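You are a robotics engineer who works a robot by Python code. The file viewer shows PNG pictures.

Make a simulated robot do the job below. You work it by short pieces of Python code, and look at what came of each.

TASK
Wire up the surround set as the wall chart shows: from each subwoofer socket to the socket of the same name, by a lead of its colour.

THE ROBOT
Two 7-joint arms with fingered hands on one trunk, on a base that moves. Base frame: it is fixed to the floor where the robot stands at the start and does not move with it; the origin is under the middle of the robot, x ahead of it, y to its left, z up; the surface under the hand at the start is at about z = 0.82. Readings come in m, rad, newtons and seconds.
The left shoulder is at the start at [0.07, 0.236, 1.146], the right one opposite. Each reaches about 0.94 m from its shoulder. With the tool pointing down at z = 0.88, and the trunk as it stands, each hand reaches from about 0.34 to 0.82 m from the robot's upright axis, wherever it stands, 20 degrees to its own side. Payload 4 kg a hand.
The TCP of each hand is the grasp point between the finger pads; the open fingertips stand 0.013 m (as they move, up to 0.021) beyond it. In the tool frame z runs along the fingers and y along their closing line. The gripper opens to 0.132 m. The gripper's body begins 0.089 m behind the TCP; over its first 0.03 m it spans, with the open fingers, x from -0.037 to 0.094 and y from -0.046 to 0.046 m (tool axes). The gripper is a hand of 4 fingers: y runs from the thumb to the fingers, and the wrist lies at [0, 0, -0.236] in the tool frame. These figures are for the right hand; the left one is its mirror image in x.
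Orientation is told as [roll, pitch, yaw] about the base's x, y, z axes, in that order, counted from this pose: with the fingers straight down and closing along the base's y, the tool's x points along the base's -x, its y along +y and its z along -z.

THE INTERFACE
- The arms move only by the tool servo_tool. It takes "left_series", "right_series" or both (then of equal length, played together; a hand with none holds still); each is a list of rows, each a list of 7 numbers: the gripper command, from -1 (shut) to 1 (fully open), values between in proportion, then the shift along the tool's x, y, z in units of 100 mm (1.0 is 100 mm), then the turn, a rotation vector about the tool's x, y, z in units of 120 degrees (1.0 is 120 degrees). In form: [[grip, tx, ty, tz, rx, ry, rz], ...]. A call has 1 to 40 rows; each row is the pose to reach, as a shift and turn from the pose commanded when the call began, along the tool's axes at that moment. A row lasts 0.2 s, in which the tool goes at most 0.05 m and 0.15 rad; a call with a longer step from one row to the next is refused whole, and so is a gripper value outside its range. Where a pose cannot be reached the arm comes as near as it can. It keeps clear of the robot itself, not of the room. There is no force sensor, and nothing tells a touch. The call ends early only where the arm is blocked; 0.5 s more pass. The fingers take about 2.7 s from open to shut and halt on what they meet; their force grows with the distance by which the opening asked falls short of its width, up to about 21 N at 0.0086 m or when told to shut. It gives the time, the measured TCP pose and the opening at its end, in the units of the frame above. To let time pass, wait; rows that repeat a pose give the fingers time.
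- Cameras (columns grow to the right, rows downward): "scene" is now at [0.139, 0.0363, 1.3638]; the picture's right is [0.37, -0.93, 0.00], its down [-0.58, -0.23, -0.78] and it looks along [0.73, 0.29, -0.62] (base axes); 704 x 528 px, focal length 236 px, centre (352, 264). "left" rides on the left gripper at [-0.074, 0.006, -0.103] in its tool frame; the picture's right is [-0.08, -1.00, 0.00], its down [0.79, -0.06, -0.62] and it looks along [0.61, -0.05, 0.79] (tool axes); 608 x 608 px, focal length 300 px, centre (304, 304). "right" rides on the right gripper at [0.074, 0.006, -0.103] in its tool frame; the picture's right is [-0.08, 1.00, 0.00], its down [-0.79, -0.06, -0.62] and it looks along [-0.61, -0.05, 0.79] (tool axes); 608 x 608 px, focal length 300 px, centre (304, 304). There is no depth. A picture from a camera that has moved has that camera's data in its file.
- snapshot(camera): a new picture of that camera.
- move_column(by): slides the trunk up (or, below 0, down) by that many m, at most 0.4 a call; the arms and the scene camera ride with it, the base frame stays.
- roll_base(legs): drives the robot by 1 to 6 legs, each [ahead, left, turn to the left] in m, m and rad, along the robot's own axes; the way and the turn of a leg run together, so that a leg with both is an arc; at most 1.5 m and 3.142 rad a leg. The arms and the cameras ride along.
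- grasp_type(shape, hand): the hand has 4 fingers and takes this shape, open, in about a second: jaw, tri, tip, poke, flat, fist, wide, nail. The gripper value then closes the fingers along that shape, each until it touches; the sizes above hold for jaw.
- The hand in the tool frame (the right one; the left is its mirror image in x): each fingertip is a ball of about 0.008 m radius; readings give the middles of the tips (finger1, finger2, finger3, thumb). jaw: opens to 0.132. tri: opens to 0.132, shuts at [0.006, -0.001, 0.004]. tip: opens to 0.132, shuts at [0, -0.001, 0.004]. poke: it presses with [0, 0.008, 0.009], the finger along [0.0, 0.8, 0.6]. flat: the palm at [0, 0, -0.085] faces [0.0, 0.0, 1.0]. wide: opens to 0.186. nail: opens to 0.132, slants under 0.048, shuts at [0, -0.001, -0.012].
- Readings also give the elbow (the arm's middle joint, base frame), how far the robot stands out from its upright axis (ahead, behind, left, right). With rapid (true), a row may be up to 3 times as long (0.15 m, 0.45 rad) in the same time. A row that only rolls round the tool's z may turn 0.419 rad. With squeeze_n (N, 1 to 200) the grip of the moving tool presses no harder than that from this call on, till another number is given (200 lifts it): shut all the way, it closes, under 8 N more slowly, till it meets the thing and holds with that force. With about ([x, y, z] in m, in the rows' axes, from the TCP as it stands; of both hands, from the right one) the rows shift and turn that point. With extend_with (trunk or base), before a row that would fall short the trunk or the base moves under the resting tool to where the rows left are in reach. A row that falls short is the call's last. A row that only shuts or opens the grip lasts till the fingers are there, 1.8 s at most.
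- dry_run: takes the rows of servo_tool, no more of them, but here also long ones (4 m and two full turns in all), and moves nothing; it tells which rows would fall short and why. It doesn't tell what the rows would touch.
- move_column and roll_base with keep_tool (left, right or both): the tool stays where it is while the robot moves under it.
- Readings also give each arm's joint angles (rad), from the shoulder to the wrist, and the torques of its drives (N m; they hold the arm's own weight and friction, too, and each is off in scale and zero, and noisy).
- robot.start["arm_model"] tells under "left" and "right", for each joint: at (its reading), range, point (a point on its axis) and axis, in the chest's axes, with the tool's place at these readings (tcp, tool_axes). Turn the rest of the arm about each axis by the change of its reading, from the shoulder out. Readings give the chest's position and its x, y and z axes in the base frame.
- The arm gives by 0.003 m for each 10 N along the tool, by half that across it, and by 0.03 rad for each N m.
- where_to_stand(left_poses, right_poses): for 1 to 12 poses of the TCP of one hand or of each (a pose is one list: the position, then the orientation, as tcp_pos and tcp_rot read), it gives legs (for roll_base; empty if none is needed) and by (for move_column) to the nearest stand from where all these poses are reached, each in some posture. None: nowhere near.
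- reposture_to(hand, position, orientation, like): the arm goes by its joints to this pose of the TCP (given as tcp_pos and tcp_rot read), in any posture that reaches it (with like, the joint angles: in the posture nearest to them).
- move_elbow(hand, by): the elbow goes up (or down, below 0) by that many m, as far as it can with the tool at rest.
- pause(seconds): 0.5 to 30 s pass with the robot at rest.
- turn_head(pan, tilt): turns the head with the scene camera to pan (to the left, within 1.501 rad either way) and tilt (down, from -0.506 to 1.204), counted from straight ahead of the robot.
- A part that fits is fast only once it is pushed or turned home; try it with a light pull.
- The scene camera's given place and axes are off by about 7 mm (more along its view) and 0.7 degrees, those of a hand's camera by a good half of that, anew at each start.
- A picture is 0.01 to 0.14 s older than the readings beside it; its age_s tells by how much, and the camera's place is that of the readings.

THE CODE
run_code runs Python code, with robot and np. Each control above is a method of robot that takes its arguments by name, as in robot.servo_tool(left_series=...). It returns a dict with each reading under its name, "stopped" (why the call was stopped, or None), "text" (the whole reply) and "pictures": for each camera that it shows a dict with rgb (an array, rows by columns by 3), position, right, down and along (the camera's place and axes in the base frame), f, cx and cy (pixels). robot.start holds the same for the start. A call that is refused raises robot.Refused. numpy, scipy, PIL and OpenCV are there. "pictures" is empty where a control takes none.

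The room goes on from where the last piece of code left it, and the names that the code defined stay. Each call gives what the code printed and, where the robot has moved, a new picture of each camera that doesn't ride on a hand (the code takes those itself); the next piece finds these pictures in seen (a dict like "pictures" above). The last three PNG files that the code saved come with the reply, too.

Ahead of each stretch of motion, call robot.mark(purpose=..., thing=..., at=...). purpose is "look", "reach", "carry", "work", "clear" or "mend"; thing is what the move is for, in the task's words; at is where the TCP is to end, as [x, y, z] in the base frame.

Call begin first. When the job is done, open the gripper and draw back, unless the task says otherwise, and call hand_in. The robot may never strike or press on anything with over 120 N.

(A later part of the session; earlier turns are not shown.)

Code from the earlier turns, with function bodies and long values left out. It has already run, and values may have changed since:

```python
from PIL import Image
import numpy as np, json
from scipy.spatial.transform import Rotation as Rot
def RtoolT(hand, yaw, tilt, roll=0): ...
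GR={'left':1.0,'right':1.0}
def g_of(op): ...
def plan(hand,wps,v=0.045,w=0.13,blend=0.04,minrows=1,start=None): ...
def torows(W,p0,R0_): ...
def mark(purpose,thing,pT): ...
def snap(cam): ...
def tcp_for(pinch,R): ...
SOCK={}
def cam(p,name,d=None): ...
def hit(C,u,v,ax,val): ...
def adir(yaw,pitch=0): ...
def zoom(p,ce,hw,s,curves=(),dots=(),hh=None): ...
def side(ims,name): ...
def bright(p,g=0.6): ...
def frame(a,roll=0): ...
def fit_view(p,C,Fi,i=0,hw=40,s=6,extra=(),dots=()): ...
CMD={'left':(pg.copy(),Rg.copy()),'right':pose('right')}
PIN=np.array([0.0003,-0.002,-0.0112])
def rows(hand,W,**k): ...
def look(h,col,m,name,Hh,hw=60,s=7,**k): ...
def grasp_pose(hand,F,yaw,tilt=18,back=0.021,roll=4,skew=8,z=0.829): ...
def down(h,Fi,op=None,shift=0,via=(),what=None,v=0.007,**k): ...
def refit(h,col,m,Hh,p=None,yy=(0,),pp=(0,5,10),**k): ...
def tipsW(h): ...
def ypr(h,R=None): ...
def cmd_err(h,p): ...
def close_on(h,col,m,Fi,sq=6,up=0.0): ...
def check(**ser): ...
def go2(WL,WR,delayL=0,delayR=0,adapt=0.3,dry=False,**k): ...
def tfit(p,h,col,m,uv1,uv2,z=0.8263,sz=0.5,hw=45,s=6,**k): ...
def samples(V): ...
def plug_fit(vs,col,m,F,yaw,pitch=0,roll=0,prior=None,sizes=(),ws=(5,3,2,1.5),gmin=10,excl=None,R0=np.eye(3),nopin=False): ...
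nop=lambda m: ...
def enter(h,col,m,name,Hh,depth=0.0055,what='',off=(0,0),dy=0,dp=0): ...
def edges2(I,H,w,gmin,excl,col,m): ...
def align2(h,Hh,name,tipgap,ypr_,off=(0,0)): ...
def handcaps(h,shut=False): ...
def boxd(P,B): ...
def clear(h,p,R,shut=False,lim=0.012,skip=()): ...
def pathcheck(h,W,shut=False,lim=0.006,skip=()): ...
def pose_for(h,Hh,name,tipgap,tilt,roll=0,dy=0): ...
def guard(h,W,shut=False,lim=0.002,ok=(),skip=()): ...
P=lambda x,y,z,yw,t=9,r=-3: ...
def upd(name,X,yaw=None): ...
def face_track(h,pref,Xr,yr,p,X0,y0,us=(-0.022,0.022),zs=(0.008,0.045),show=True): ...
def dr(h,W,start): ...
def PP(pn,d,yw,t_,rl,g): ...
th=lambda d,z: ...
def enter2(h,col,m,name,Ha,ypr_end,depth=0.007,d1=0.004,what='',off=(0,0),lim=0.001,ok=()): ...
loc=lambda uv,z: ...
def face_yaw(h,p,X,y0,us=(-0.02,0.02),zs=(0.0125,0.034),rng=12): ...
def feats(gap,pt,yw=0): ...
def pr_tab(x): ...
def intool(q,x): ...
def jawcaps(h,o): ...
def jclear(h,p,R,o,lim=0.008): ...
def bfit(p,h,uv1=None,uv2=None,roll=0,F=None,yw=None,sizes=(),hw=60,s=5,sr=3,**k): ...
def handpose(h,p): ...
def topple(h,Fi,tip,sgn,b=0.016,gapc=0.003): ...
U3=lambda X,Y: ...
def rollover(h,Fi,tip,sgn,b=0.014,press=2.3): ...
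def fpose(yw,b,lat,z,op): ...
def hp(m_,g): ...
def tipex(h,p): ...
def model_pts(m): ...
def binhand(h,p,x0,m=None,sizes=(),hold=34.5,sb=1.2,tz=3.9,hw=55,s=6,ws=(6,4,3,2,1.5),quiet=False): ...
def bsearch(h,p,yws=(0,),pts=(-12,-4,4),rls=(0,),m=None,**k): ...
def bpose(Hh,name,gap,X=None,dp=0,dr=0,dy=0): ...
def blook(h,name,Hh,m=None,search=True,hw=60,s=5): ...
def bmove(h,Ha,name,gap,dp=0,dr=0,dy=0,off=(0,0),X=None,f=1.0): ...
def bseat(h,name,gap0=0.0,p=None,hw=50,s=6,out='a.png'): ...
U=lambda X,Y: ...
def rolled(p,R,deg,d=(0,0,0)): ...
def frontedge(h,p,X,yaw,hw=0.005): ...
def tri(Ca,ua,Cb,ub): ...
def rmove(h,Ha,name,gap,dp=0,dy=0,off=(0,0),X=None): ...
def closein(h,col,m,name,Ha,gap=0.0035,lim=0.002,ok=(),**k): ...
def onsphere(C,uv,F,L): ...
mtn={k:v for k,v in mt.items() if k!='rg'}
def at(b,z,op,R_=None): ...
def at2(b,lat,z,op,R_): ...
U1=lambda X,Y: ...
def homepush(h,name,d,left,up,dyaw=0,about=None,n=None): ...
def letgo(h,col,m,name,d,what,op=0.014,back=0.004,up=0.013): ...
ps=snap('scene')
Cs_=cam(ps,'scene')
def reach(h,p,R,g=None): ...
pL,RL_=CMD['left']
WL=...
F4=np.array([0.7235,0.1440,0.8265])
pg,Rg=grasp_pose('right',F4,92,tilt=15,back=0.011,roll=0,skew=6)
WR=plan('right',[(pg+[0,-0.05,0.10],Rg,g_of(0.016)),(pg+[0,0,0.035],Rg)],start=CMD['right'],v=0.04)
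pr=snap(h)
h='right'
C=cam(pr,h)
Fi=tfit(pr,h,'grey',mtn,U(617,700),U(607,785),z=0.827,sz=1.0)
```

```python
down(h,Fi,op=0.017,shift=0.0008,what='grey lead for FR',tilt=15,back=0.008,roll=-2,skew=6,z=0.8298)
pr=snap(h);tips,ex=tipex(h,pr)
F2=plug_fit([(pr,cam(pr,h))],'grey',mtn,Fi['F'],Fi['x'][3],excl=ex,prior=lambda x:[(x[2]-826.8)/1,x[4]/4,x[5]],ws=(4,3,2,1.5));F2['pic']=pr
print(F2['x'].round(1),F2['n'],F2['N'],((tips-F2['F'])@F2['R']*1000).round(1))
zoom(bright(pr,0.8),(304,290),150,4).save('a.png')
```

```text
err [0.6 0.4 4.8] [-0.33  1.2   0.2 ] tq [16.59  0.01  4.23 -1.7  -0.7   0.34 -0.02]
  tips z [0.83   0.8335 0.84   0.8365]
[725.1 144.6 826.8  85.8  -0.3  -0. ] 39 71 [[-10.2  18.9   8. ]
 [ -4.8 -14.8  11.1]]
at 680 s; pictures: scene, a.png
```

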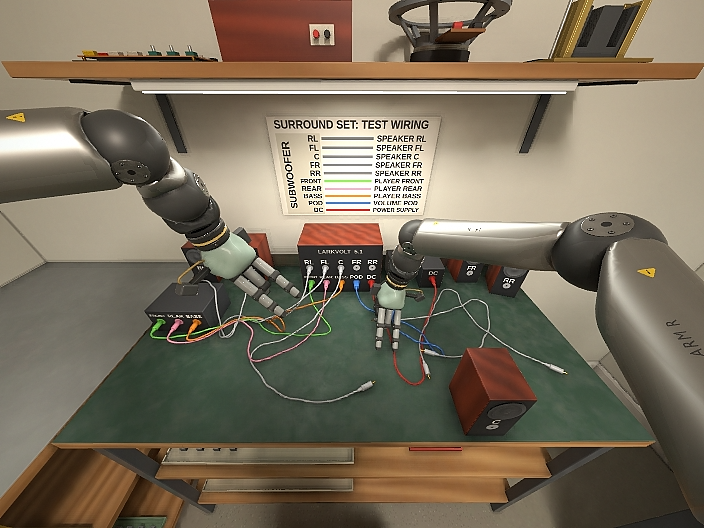

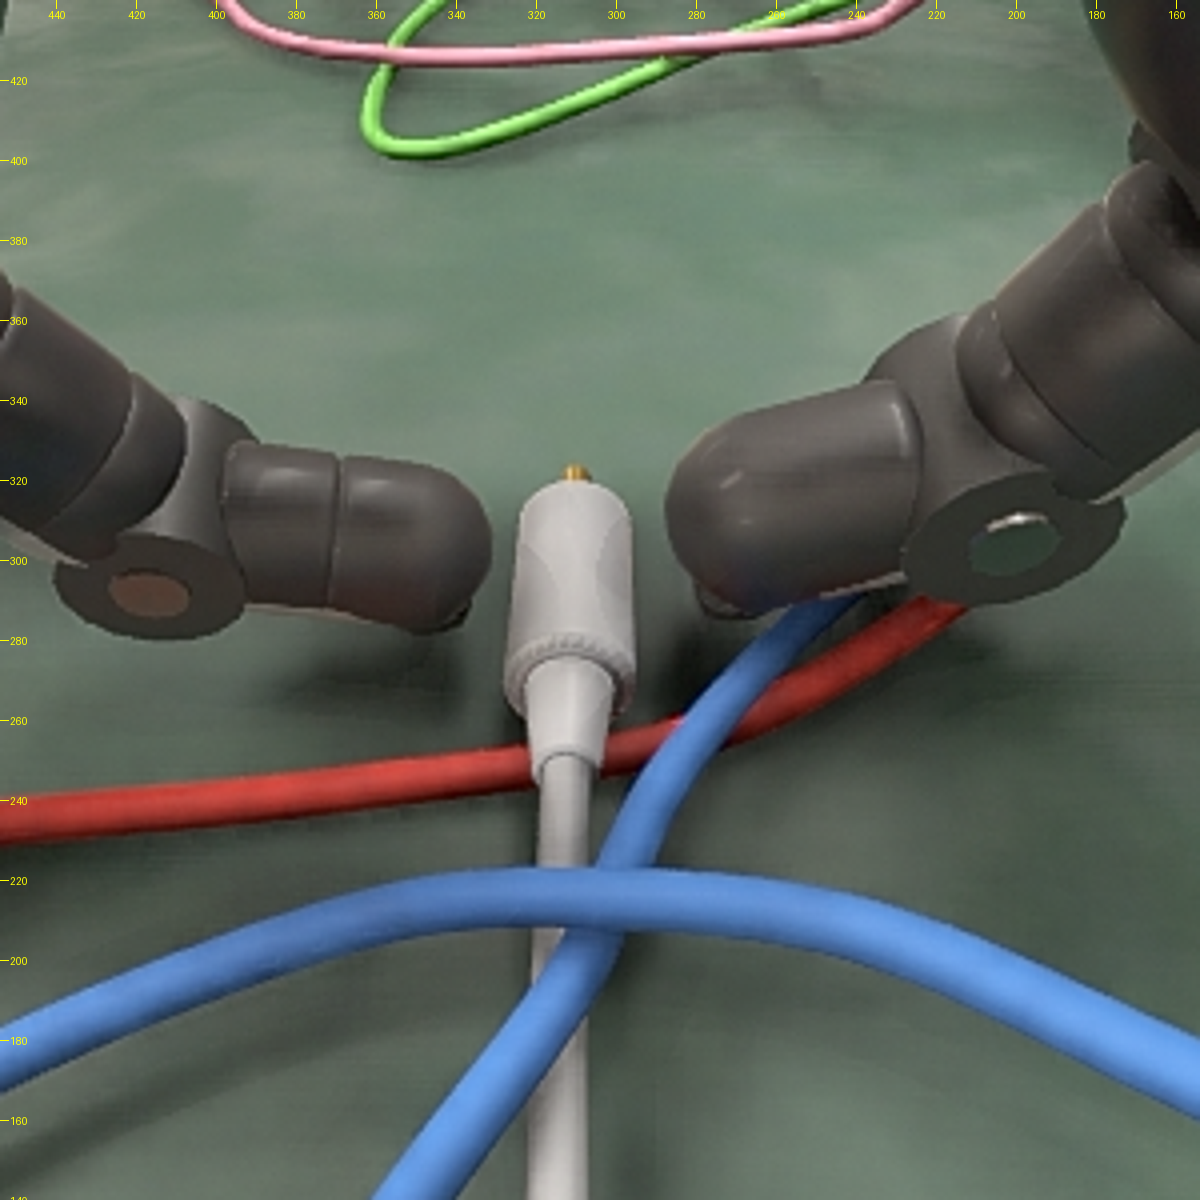

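```python
p,R=CMD[h];pin=p+R@PIN;Rn=RtoolT(h,96,14,4.5)
pin2=pin+[-0.0008,0,0.0003]
rows(h,[(tcp_for(pin+[0,0,0.002],RtoolT(h,96,14.5,1.5)),RtoolT(h,96,14.5,1.5),GR[h]),(tcp_for(pin2+[0,0,0.001],Rn),Rn,GR[h]),(tcp_for(pin2,Rn),Rn,GR[h])])
pr=snap(h);tips,ex=tipex(h,pr);print(tipsW(h).round(4))
F2=plug_fit([(pr,cam(pr,h))],'grey',mtn,Fi['F'],Fi['x'][3],excl=ex,prior=lambda x:[(x[2]-826.8)/1,x[4]/4,x[5]],ws=(4,3,2,1.5));F2['pic']=pr
print(F2['x'].round(1),F2['n'],F2['N'],((tips-F2['F'])@F2['R']*1000).round(1))
zoom(bright(pr,0.8),(304,290),150,4).save('a.png')
```

```text
t 681.5 err [0.4 0.6 1.3] [ 0.17 -0.37  0.06] open 0.0168 [-0.0001  0.0165 -0.0103 -0.0003 -0.0191 -0.0125] tq [21.39  1.22  5.33 -3.27 -0.47  0.4   0.06]
[[0.6244 0.1041 0.8317]
 [0.7043 0.1345 0.8319]
 [0.6175 0.1466 0.8455]
 [0.7398 0.1379 0.8315]]
[723.2 145.4 826.9  92.1   0.9   0. ] 89 101 [[ -9.2  19.2   5.6]
 [ -7.1 -16.4   5.2]]
at 682 s; pictures: scene, a.png
```

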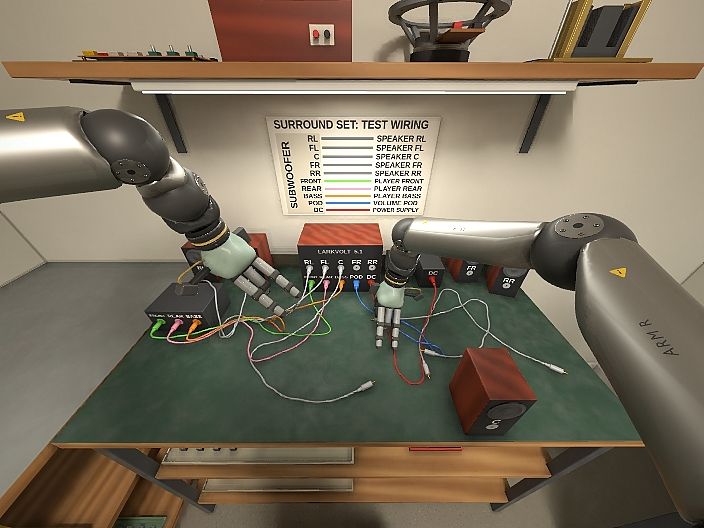

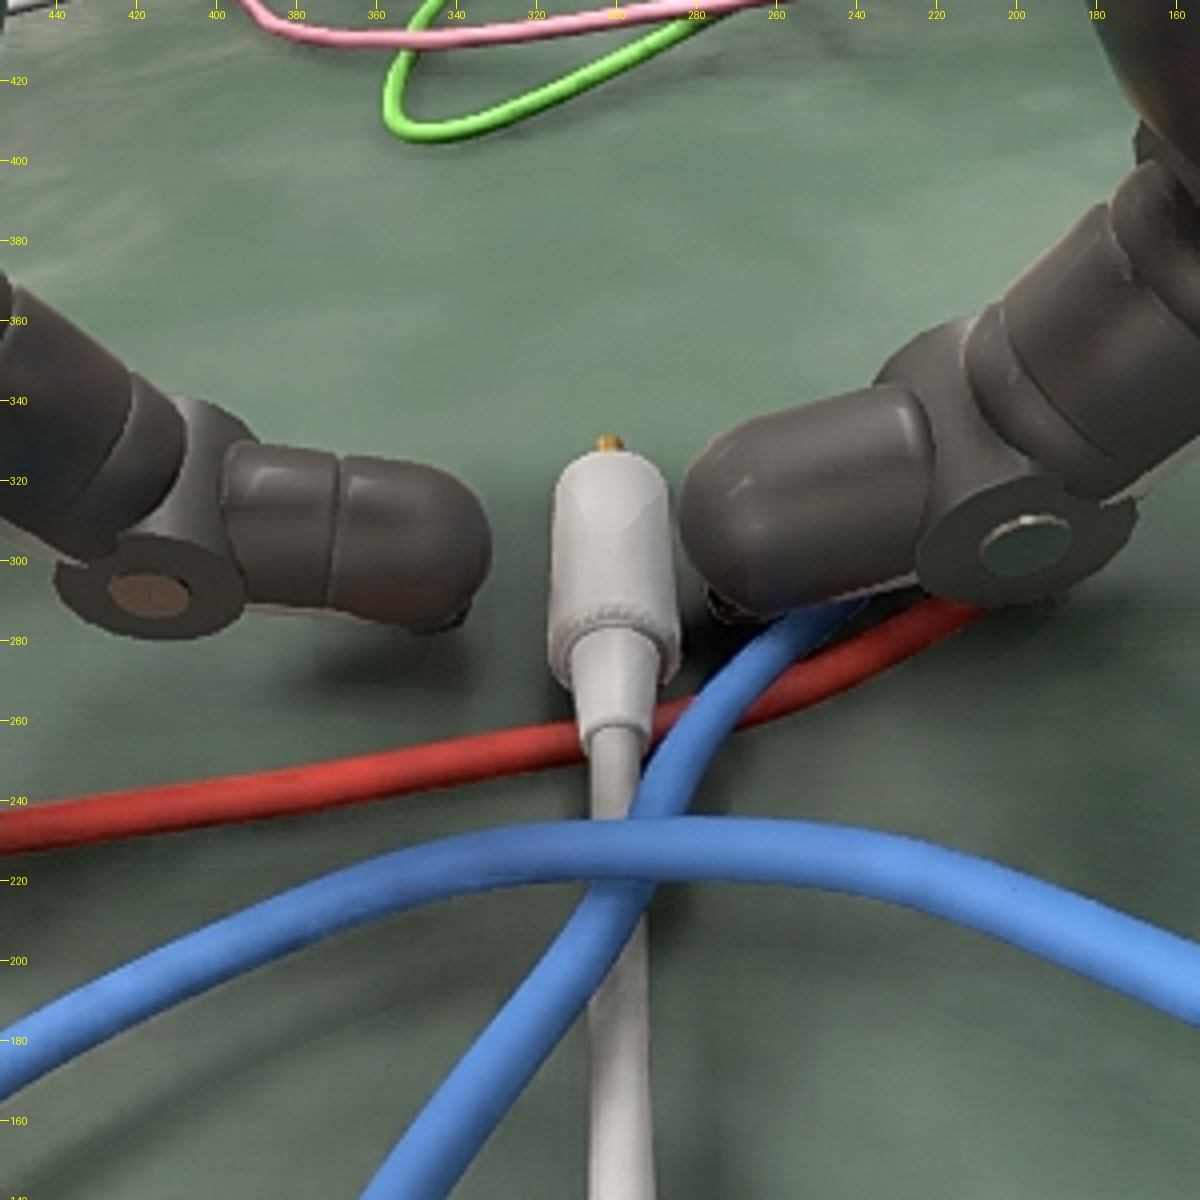

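```python
p,R=CMD[h]
rows(h,[(p+[0.0005,0,-0.001],R,-1),(p+[0.0005,0,-0.001],R,-1)],squeeze_n=6)
pr=snap(h);print(tipsW(h).round(4))
zoom(bright(pr,0.8),(304,290),150,4).save('a.png')
```

```text
t 682.4 err [0.5 0.9 2. ] [ 0.07 -0.49 -0.08] open 0.0058 [ 0.      0.0088 -0.0105  0.0006 -0.0147 -0.0121] tq [21.02  1.48  5.54 -3.47 -0.43  0.21  0.14]
[[0.6229 0.1031 0.8327]
 [0.7125 0.1354 0.8312]
 [0.6181 0.1471 0.845 ]
 [0.736  0.1369 0.8309]]
at 683 s; pictures: scene, a.png
```

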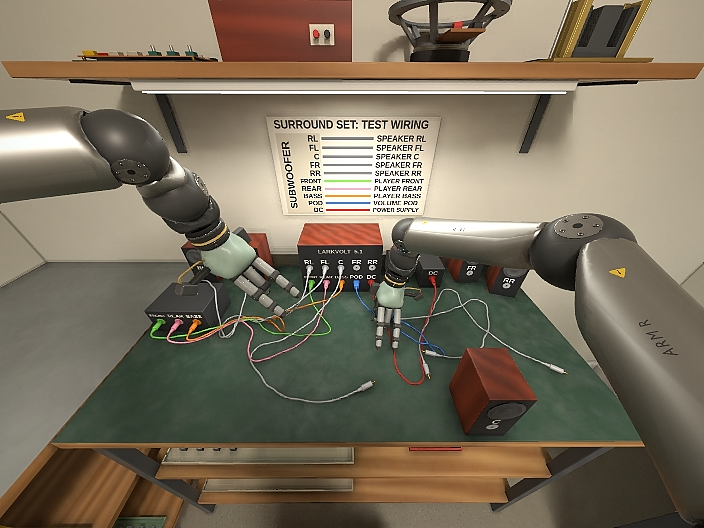

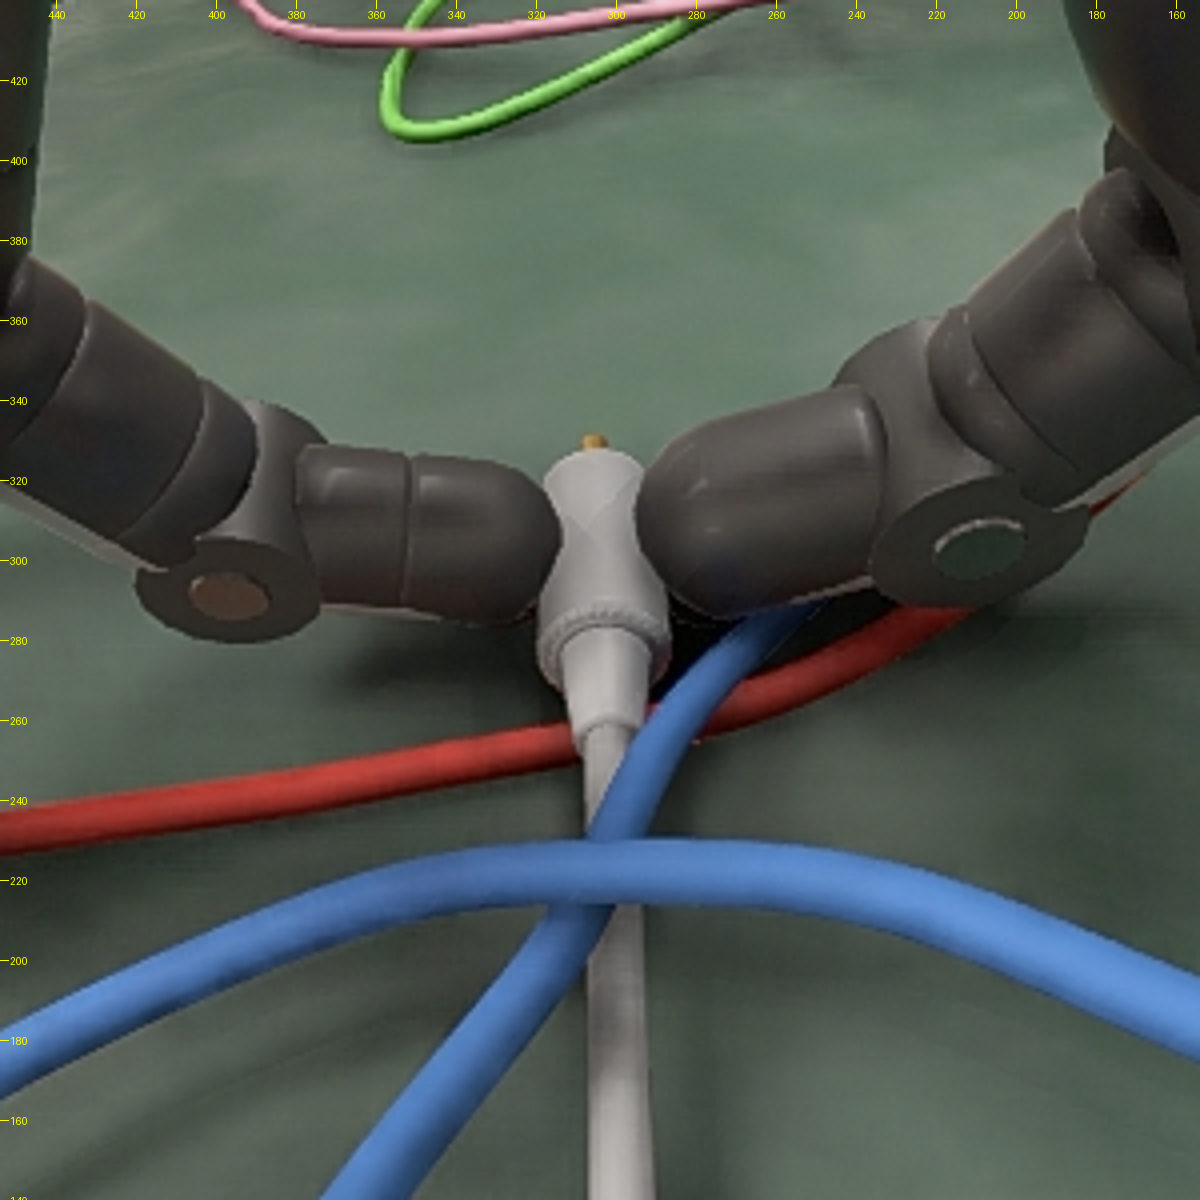

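```python
p,R=CMD[h];pin=p+R@PIN
Rn=RtoolT(h,100,16,6);q=tcp_for((0.697,0.192,0.8315),Rn)
mark('carry','grey lead for FR',q)
W=plan(h,[(p+[-0.001,0.006,0.010],R,-1),(q+[0.002,-0.006,0.006],Rn),(q,Rn)],start=CMD[h],v=0.014,blend=0.008)
guard(h,W,True);rows(h,W)
pr=snap(h);print(tipsW(h).round(4))
zoom(bright(pr,0.8),(304,270),190,3).save('a.png')
```

```text
t 684.7 err [-0.9  0.9  1.1] [-0.14  0.32  0.23] open 0.005 [ 0.0003  0.0104 -0.0114  0.0006 -0.0143 -0.0112] tq [21.95  0.97  6.45 -4.19  0.09  0.14  0.03]
[[0.6102 0.1582 0.8265]
 [0.684  0.1907 0.8342]
 [0.6056 0.2028 0.8365]
 [0.7082 0.1948 0.8312]]
at 685 s; pictures: scene, a.png
```

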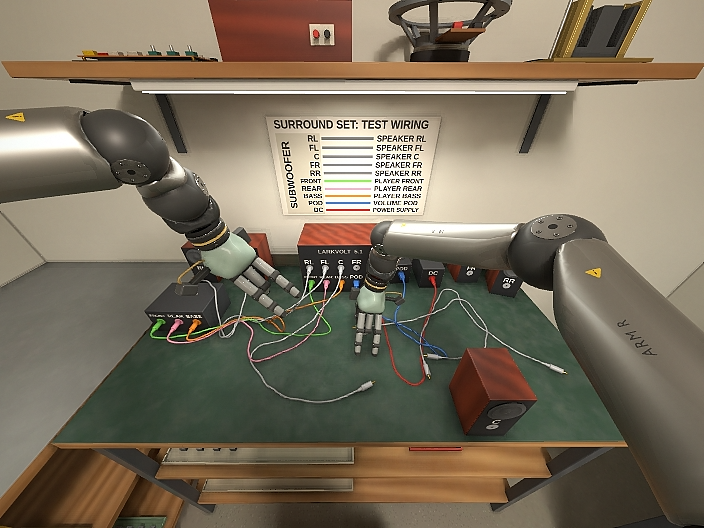

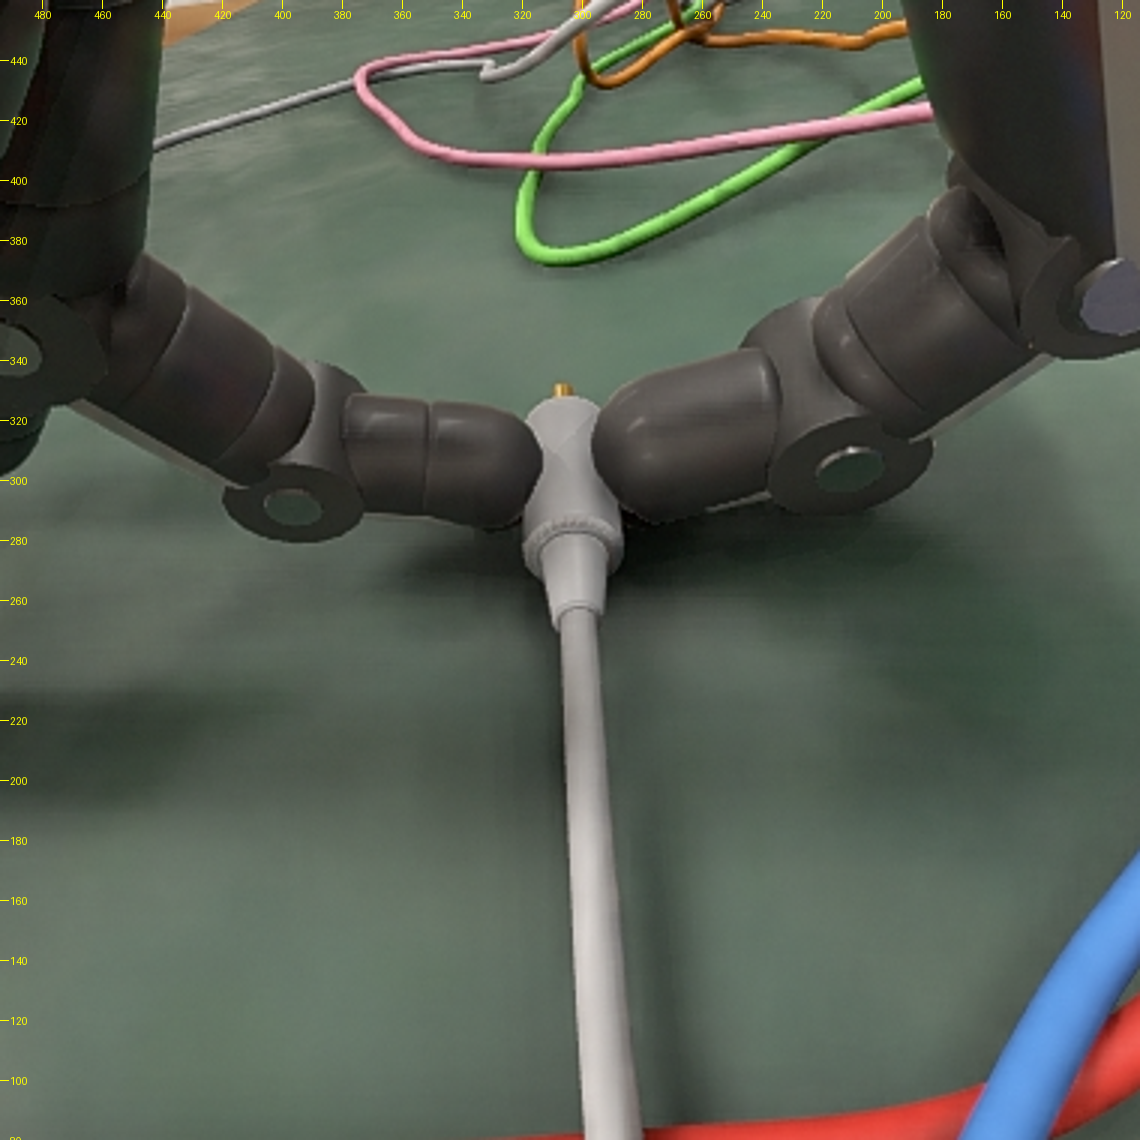

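```python
tips,ex=tipex(h,pr)
F2=plug_fit([(pr,cam(pr,h))],'grey',mtn,(0.6945,0.2005,0.8263),101,excl=ex,prior=lambda x:[(x[2]-826.5)/1,x[4]/4,x[5]],ws=(5,4,3,2,1.5));F2['pic']=pr
print(F2['x'].round(1),F2['n'],F2['N'],((tips-F2['F'])@F2['R']*1000).round(1))
p,R=CMD[h];pg,Rg=grasp_pose(h,F2['F'],F2['x'][3],tilt=20,back=0.035,roll=7,skew=1,z=0.8300);e=cmd_err(h,pr);pg=pg+np.r_[e[:2],0]
mark('reach','grey lead for FR',pg)
W=[(p,R,g_of(0.016))]+plan(h,[(pg+[0,0,0.002],Rg,g_of(0.016)),(pg,Rg,g_of(0.013))],start=CMD[h],v=0.012,blend=0.004)
W=[W[0]]+[(w[0],w[1],g_of(0.016)) for w in W[1:-1]]+[W[-1]]
rows(h,W)
pr=snap(h);tips,ex=tipex(h,pr);print(tipsW(h).round(4))
F3=plug_fit([(pr,cam(pr,h))],'grey',mtn,F2['F'],F2['x'][3],excl=ex,prior=lambda x:[(x[2]-826.3)/0.5,x[4]/4,x[5]],ws=(5,4,3,2,1.5));F3['pic']=pr
print(F3['x'].round(1),F3['n'],F3['N'],((tips-F3['F'])@F3['R']*1000).round(1))
side([fit_view(pr,cam(pr,h),F3,0,45,6),zoom(bright(pr,0.8),(304,300),90,4)],'a.png')
```

```text
[692.2 197.6 826.5 109.8  -0.   -0. ] 16 40 [[ -3.4  10.4   7.9]
 [ -7.8 -13.7   4.8]]
t 687.4 err [-0.8  1.   0.8] [-0.37 -0.23 -0.06] open 0.0127 [-0.0003  0.0146 -0.0106  0.0002 -0.0162 -0.0123] tq [23.87  1.24  5.91 -4.64 -0.16  0.21  0.12]
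[[0.6165 0.1086 0.8341]
 [0.6889 0.1595 0.8325]
 [0.6037 0.1509 0.8486]
 [0.718  0.1694 0.8302]]
[693.  197.7 826.3 107.6   0.2   0. ] 30 50 [[-34.8  14.5   7.5]
 [-34.2 -16.3   5.1]]
at 687 s; pictures: scene, a.png
```

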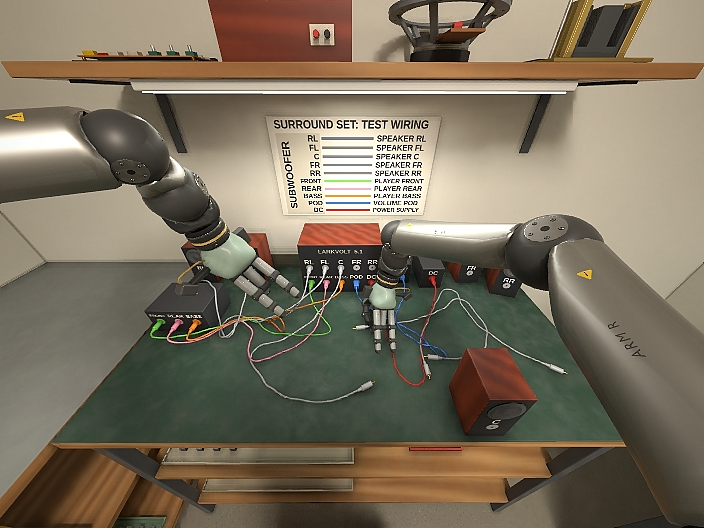

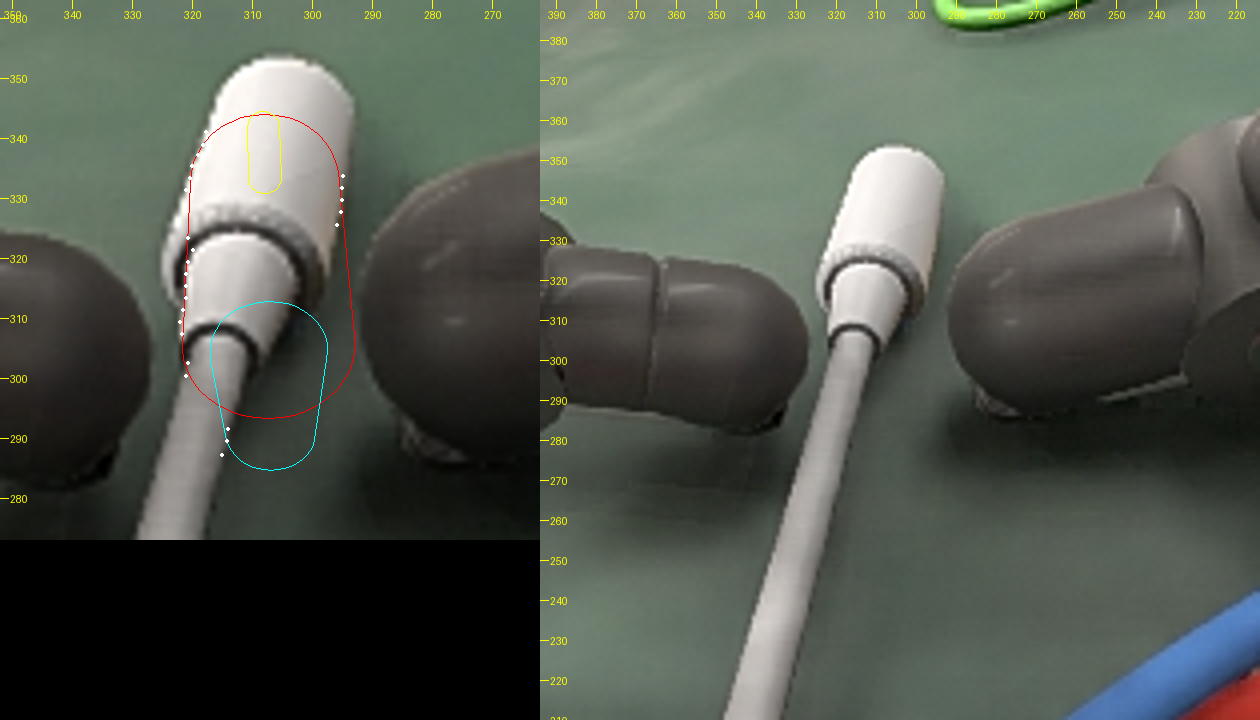

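```python
F3=tfit(pr,h,'grey',mtn,(305,344),(311,318),excl=ex);print(((tips-F3['F'])@F3['R']*1000).round(1),ypr(h));F3['im'].save('a.png')
```

```text
grey [691.6 208.5 826.4 100.   -1.4   0. ] 86 111
[[-47.5  10.2   6.2]
 [-42.8 -20.2   4. ]] [110.7  19.6   6.9]
at 687 s; pictures: a.png
```

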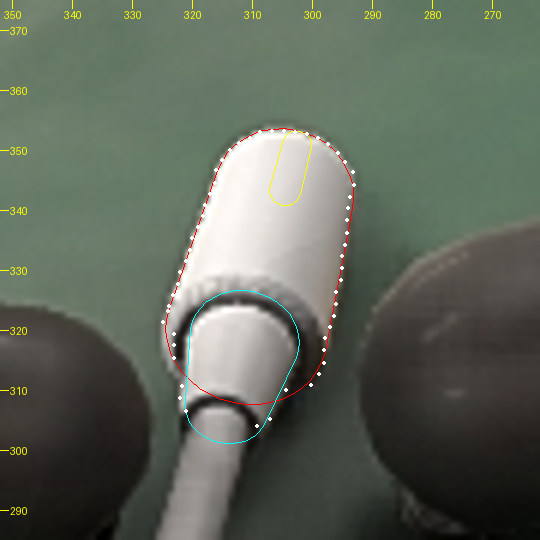

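```python
p,R=CMD[h];pg,Rg=grasp_pose(h,F3['F'],F3['x'][3],tilt=20,back=0.035,roll=7,skew=4,z=0.8292);e=cmd_err(h,pr);pg=pg+np.r_[e[:2],0]
rows(h,[((p+pg)/2+[0,0,0.001],Rot.from_rotvec(Rot.from_matrix(Rg@R.T).as_rotvec()/2).as_matrix()@R,GR[h]),(pg,Rg,GR[h])])
pr=snap(h);tips,ex=tipex(h,pr);print(tipsW(h).round(4))
F4_=plug_fit([(pr,cam(pr,h))],'grey',mtn,F3['F'],F3['x'][3],excl=ex,prior=lambda x:[(x[2]-826.3)/0.5,x[4]/4,x[5]],ws=(5,4,3,2,1.5));F4_['pic']=pr
print(F4_['x'].round(1),F4_['n'],F4_['N'],((tips-F4_['F'])@F4_['R']*1000).round(1))
side([fit_view(pr,cam(pr,h),F4_,0,45,6),zoom(bright(pr,0.8),(304,300),90,4)],'a.png')
```

```text
t 688.4 err [-0.2  0.9  2.3] [-0.04 -0.17 -0.2 ] open 0.0127 [-0.0003  0.0146 -0.0106  0.0002 -0.015  -0.0123] tq [23.12  1.75  6.5  -3.97 -0.11  0.25  0.16]
[[0.6014 0.1279 0.8366]
 [0.6811 0.1702 0.8331]
 [0.5967 0.1721 0.8491]
 [0.7101 0.1762 0.831 ]]
[691.3 204.7 826.1  99.4  -0.8   0. ] 82 88 [[-32.5  15.9   5. ]
 [-31.1 -13.6   2.9]]
at 689 s; pictures: scene, a.png
```

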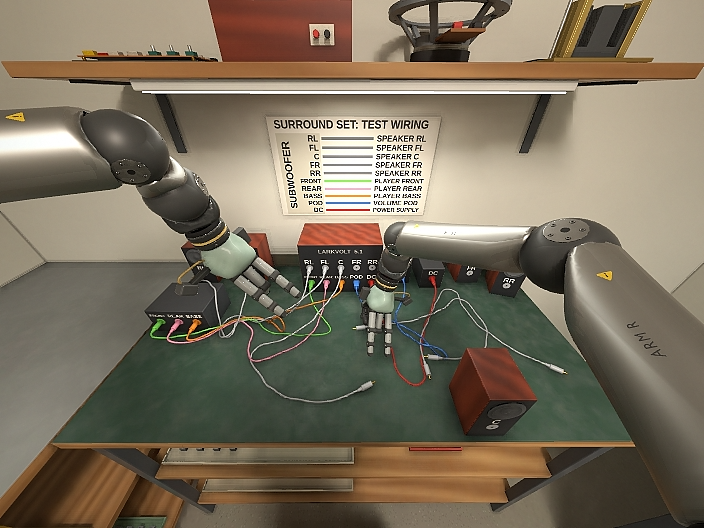

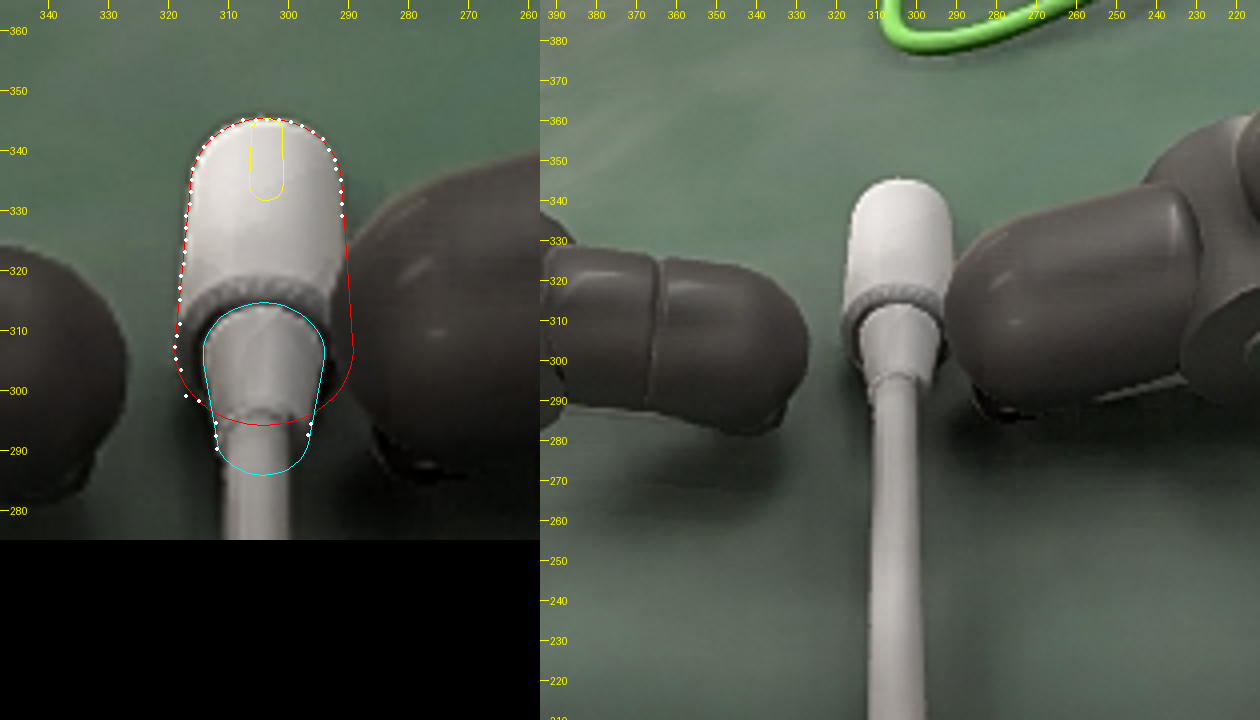

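```python
p,R=CMD[h];a=adir(F4_['x'][3]);q=p-a*0.0028-frame(a)[:,1]*0.0006+[0,0,0.0003]
rows(h,[(q,R,GR[h])])
H4=close_on(h,'grey',mtn,F4_,sq=8)
print(H4['x'].round(1),H4['n'],H4['N'])
```

```text
t 689.3 err [-0.1  0.1  1.2] [-0.01 -0.05  0.01] open 0.0127 [-0.0003  0.0146 -0.0106  0.0002 -0.015  -0.0123] tq [23.85  2.1   6.65 -4.36 -0.04  0.14  0.08]
t 691.1 err [-0.1  0.1  1.5] [-0.03  0.05 -0.07] open 0.0 [ 0.0002  0.007  -0.0097  0.0004 -0.011  -0.0121] tq [24.25  0.95  6.79 -4.91  0.06  0.23 -0.02]
inhand [ 31.8  -1.1  -1.4   0.9 -14.5   0. ] b 33.9 tips off [-0.3  3.9] 64 65 sd [0.21 0.06 0.21 0.56 0.32]
[ 31.8  -1.1  -1.4   0.9 -14.5   0. ] 64 65
at 691 s; pictures: scene, a.png
```

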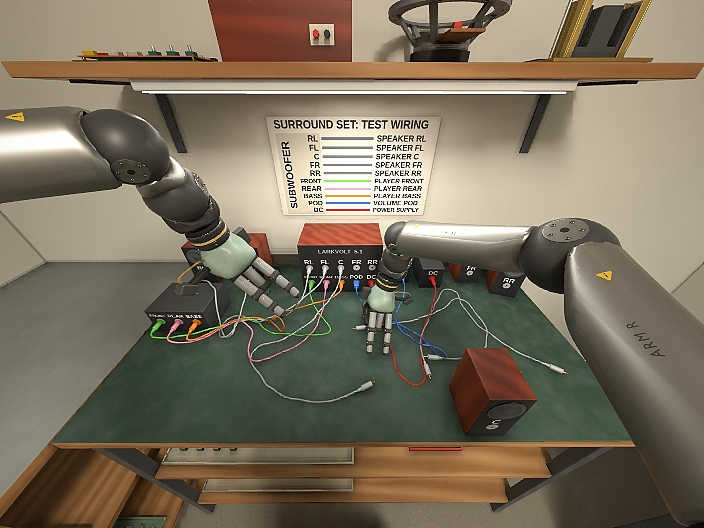

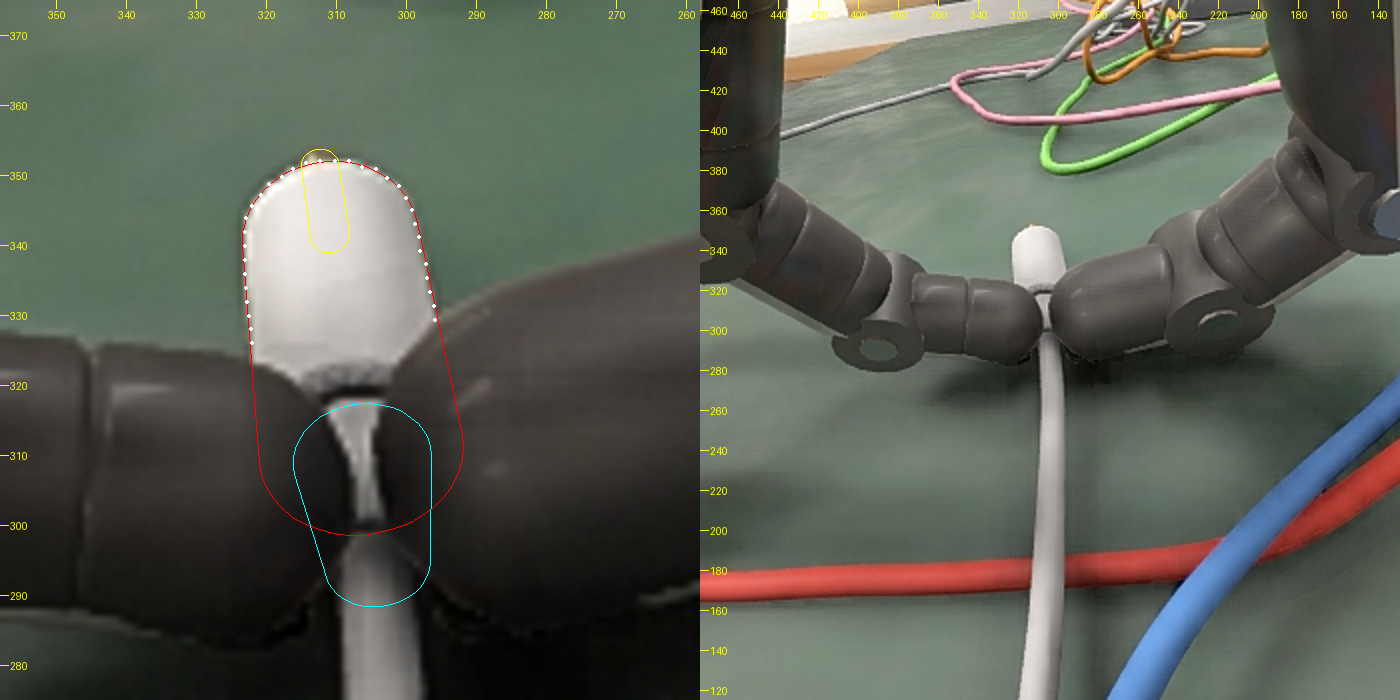

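```python
name='sFR';p,R=CMD[h]
p1,R1=pose_for(h,H4,name,0.012,11,roll=12,dy=1);print(p1,ypr(h,R1))
wps=[(p+[0,0.002,0.03],R,-1),((0.715,0.205,0.915),RtoolT(h,55,15,10)),(p1+[-0.025,0,0.012],R1),(p1,R1)]
W=plan(h,wps,start=CMD[h],v=0.03,w=0.13,blend=0.03);guard(h,W,True,0.003);check(right_series=torows(W,*CMD[h]));print(len(W))
mark('carry','grey lead to subwoofer FR',p1)
rows(h,W,squeeze_n=200)
Ha=look(h,'grey',mtn,name,refit(h,'grey',mtn,H4,pp=(0,6,12,18)),ws=(3,2,1.5))
zoom(bright(Ha['pic'],0.8),(304,304),300,2).save('b.png')
```

```text
[0.7968 0.2051 0.9215] [-0.6 11.  12. ]
17
t 694.9 err [-0.2  1.4 -1.7] [-0.07 -0.07 -0.14] open 0.0 [-0.0006  0.0061 -0.0103  0.0004 -0.011  -0.0121] tq [24.93  3.    7.7  -3.89  0.46 -0.15  0.11]
inhand [34.2 -0.5  6.8  1.9 -0.8  0. ] b 34.2 tips off [-0.8  3.9] 79 90 sd [0.23 0.06 0.23 0.32 0.42]
inhand [34.2 -0.5  6.8  1.9 -0.8  0. ] b 34.2 tips off [-0.8  3.9] 79 89 sd [0.23 0.06 0.23 0.32 0.42]
ring [0.8512 0.203  0.9253] share 0.71 | tip->hole by size [ 12.5  -1.  -10.9] by plane [ 12.5  -1.  -10.9] plug yaw/pitch [-1.1 10.5]
at 695 s; pictures: scene, a.png, b.png
```

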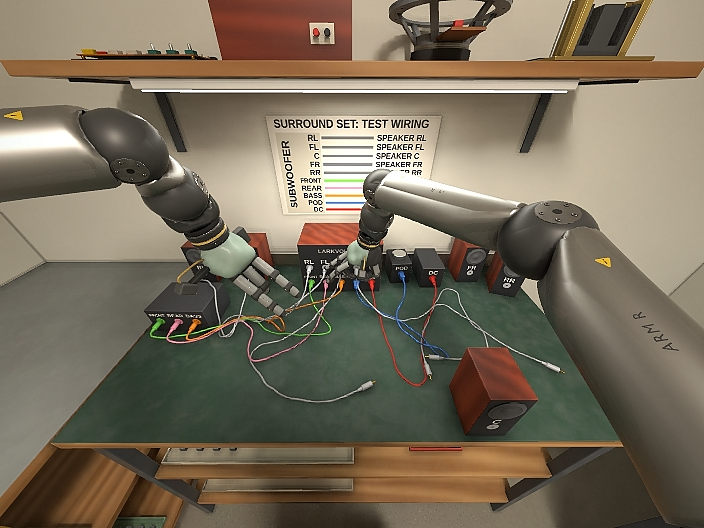

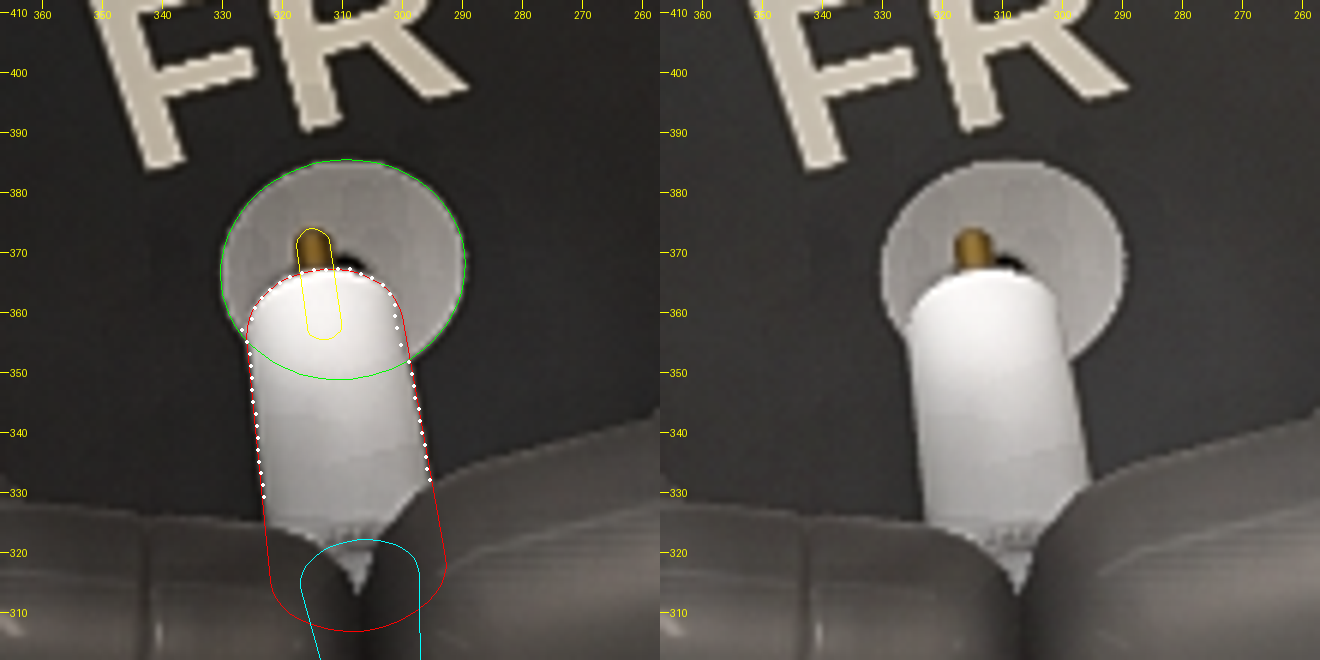

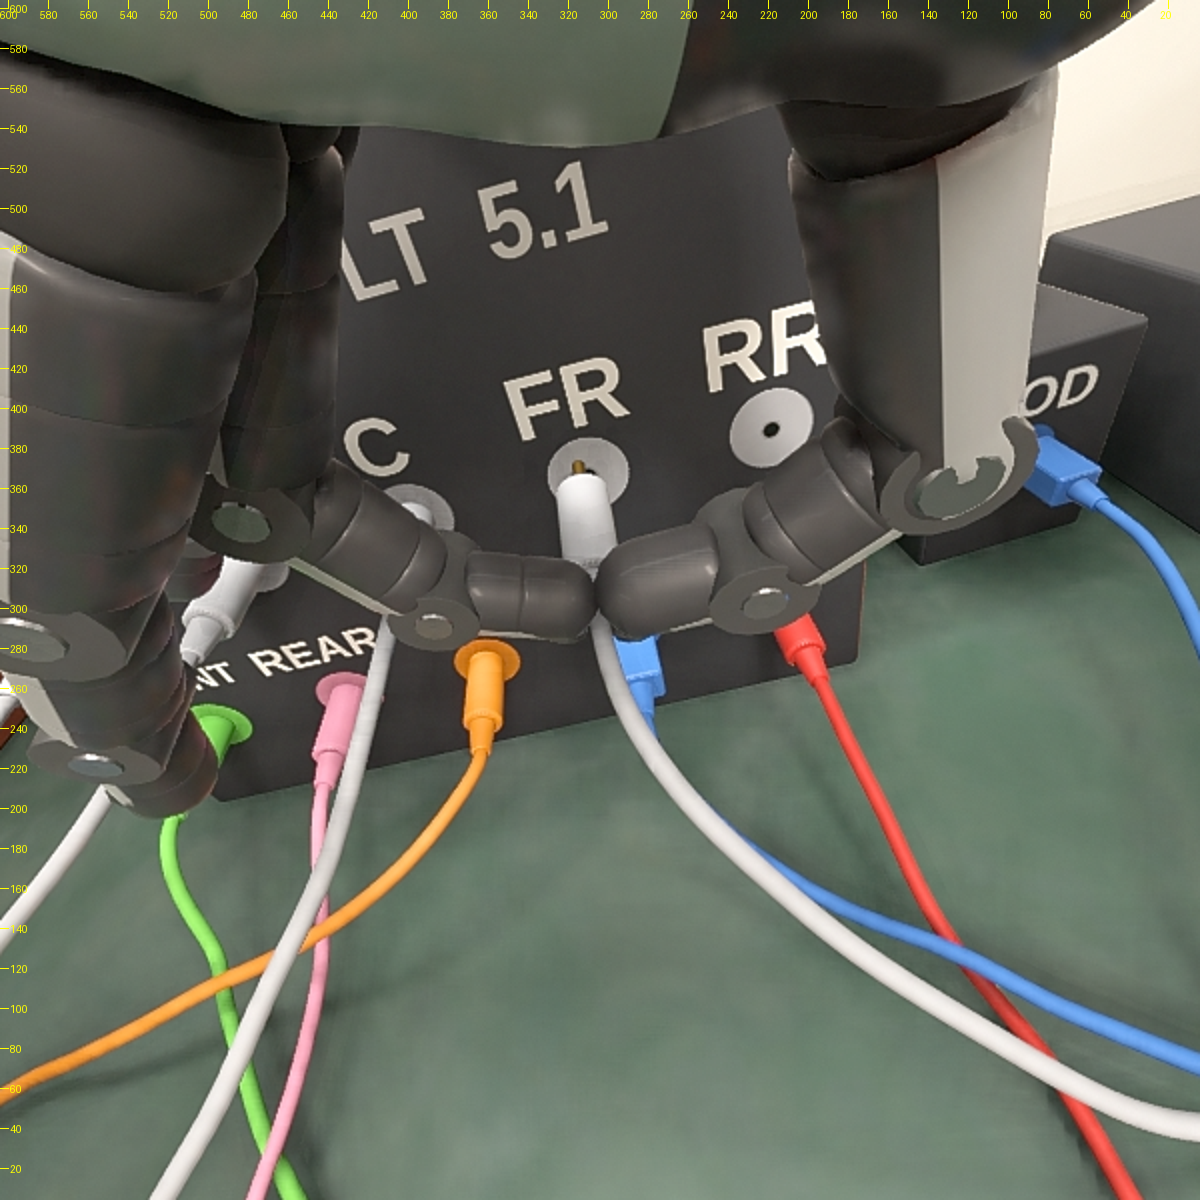

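```python
for dp in (2,4,6):
    p1,R1=rmove(h,Ha,name,0.0035,dp=dp,dy=1.5);print(dp,p1.round(4),ypr(h,R1),clear(h,p1,R1,True,0.008),reach(h,p1+[0.008,0,0],R1))
for tl in (5,8,11):
    R=RtoolT(h,2.5,tl,12);p=tcp_for(SOCK[name]+[-0.0335,0,0.004],R);print(tl,clear(h,p,R,True,0.008),reach(h,p+[0.008,0,0.003],R))
```

```text
2 [0.8039 0.2022 0.917 ] [ 0.1  2.4 11.7] [] every row is in reach
4 [0.8042 0.2022 0.9154] [ 0.5  4.4 11.7] [] every row is in reach
6 [0.8046 0.2022 0.9139] [ 1.   6.5 11.6] [] every row is in reach
5 ['front-sub 4', 'front-sFL 6', 'palm1-sub 4'] every row is in reach
8 ['front-sub 4', 'front-sFL 7'] every row is in reach
11 ['front-sub 3', 'front-sFL 8'] every row is in reach
at 695 s; pictures: scene
```

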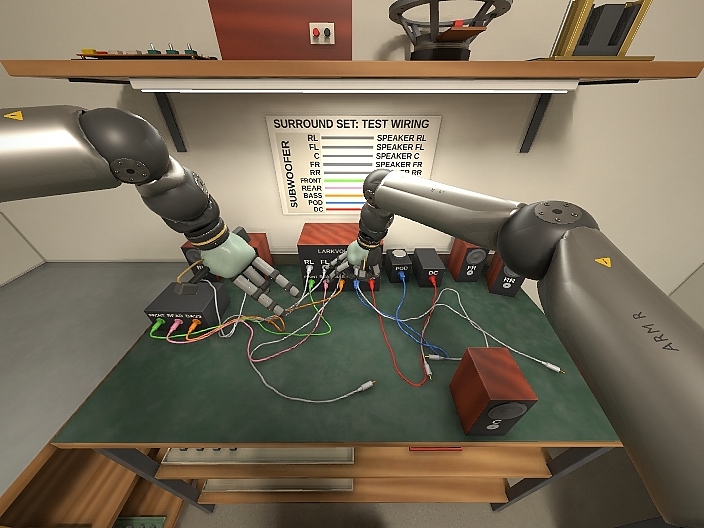

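```python
Hb=closein(h,'grey',mtn,name,Ha,dp=3.5,dy=1.5)
```

```text
ypr [ 0.4  3.9 11.7]
t 696.8 err [0.3 0.6 1.6] [-0.34 -0.3  -0.1 ] open 0.0 [-0.0006  0.0061 -0.0103  0.0008 -0.01   -0.0116] tq [24.87  2.58  4.22 -5.53  0.13 -0.02  0.12]
inhand [34.2 -0.3  8.   2.2  1.6  0. ] b 34.0 tips off [-0.3  3.9] 87 95 sd [0.23 0.05 0.23 0.28 0.44]
inhand [34.2 -0.3  8.   2.3  1.6  0. ] b 34.0 tips off [-0.3  3.9] 88 95 sd [0.23 0.05 0.23 0.28 0.44]
ring [0.8511 0.2024 0.9258] share 0.76 | tip->hole by size [ 3.4  0.6 -2.1] by plane [ 3.5  0.6 -2.2] plug yaw/pitch [1.5 6. ]
at 697 s; pictures: scene, a.png
```

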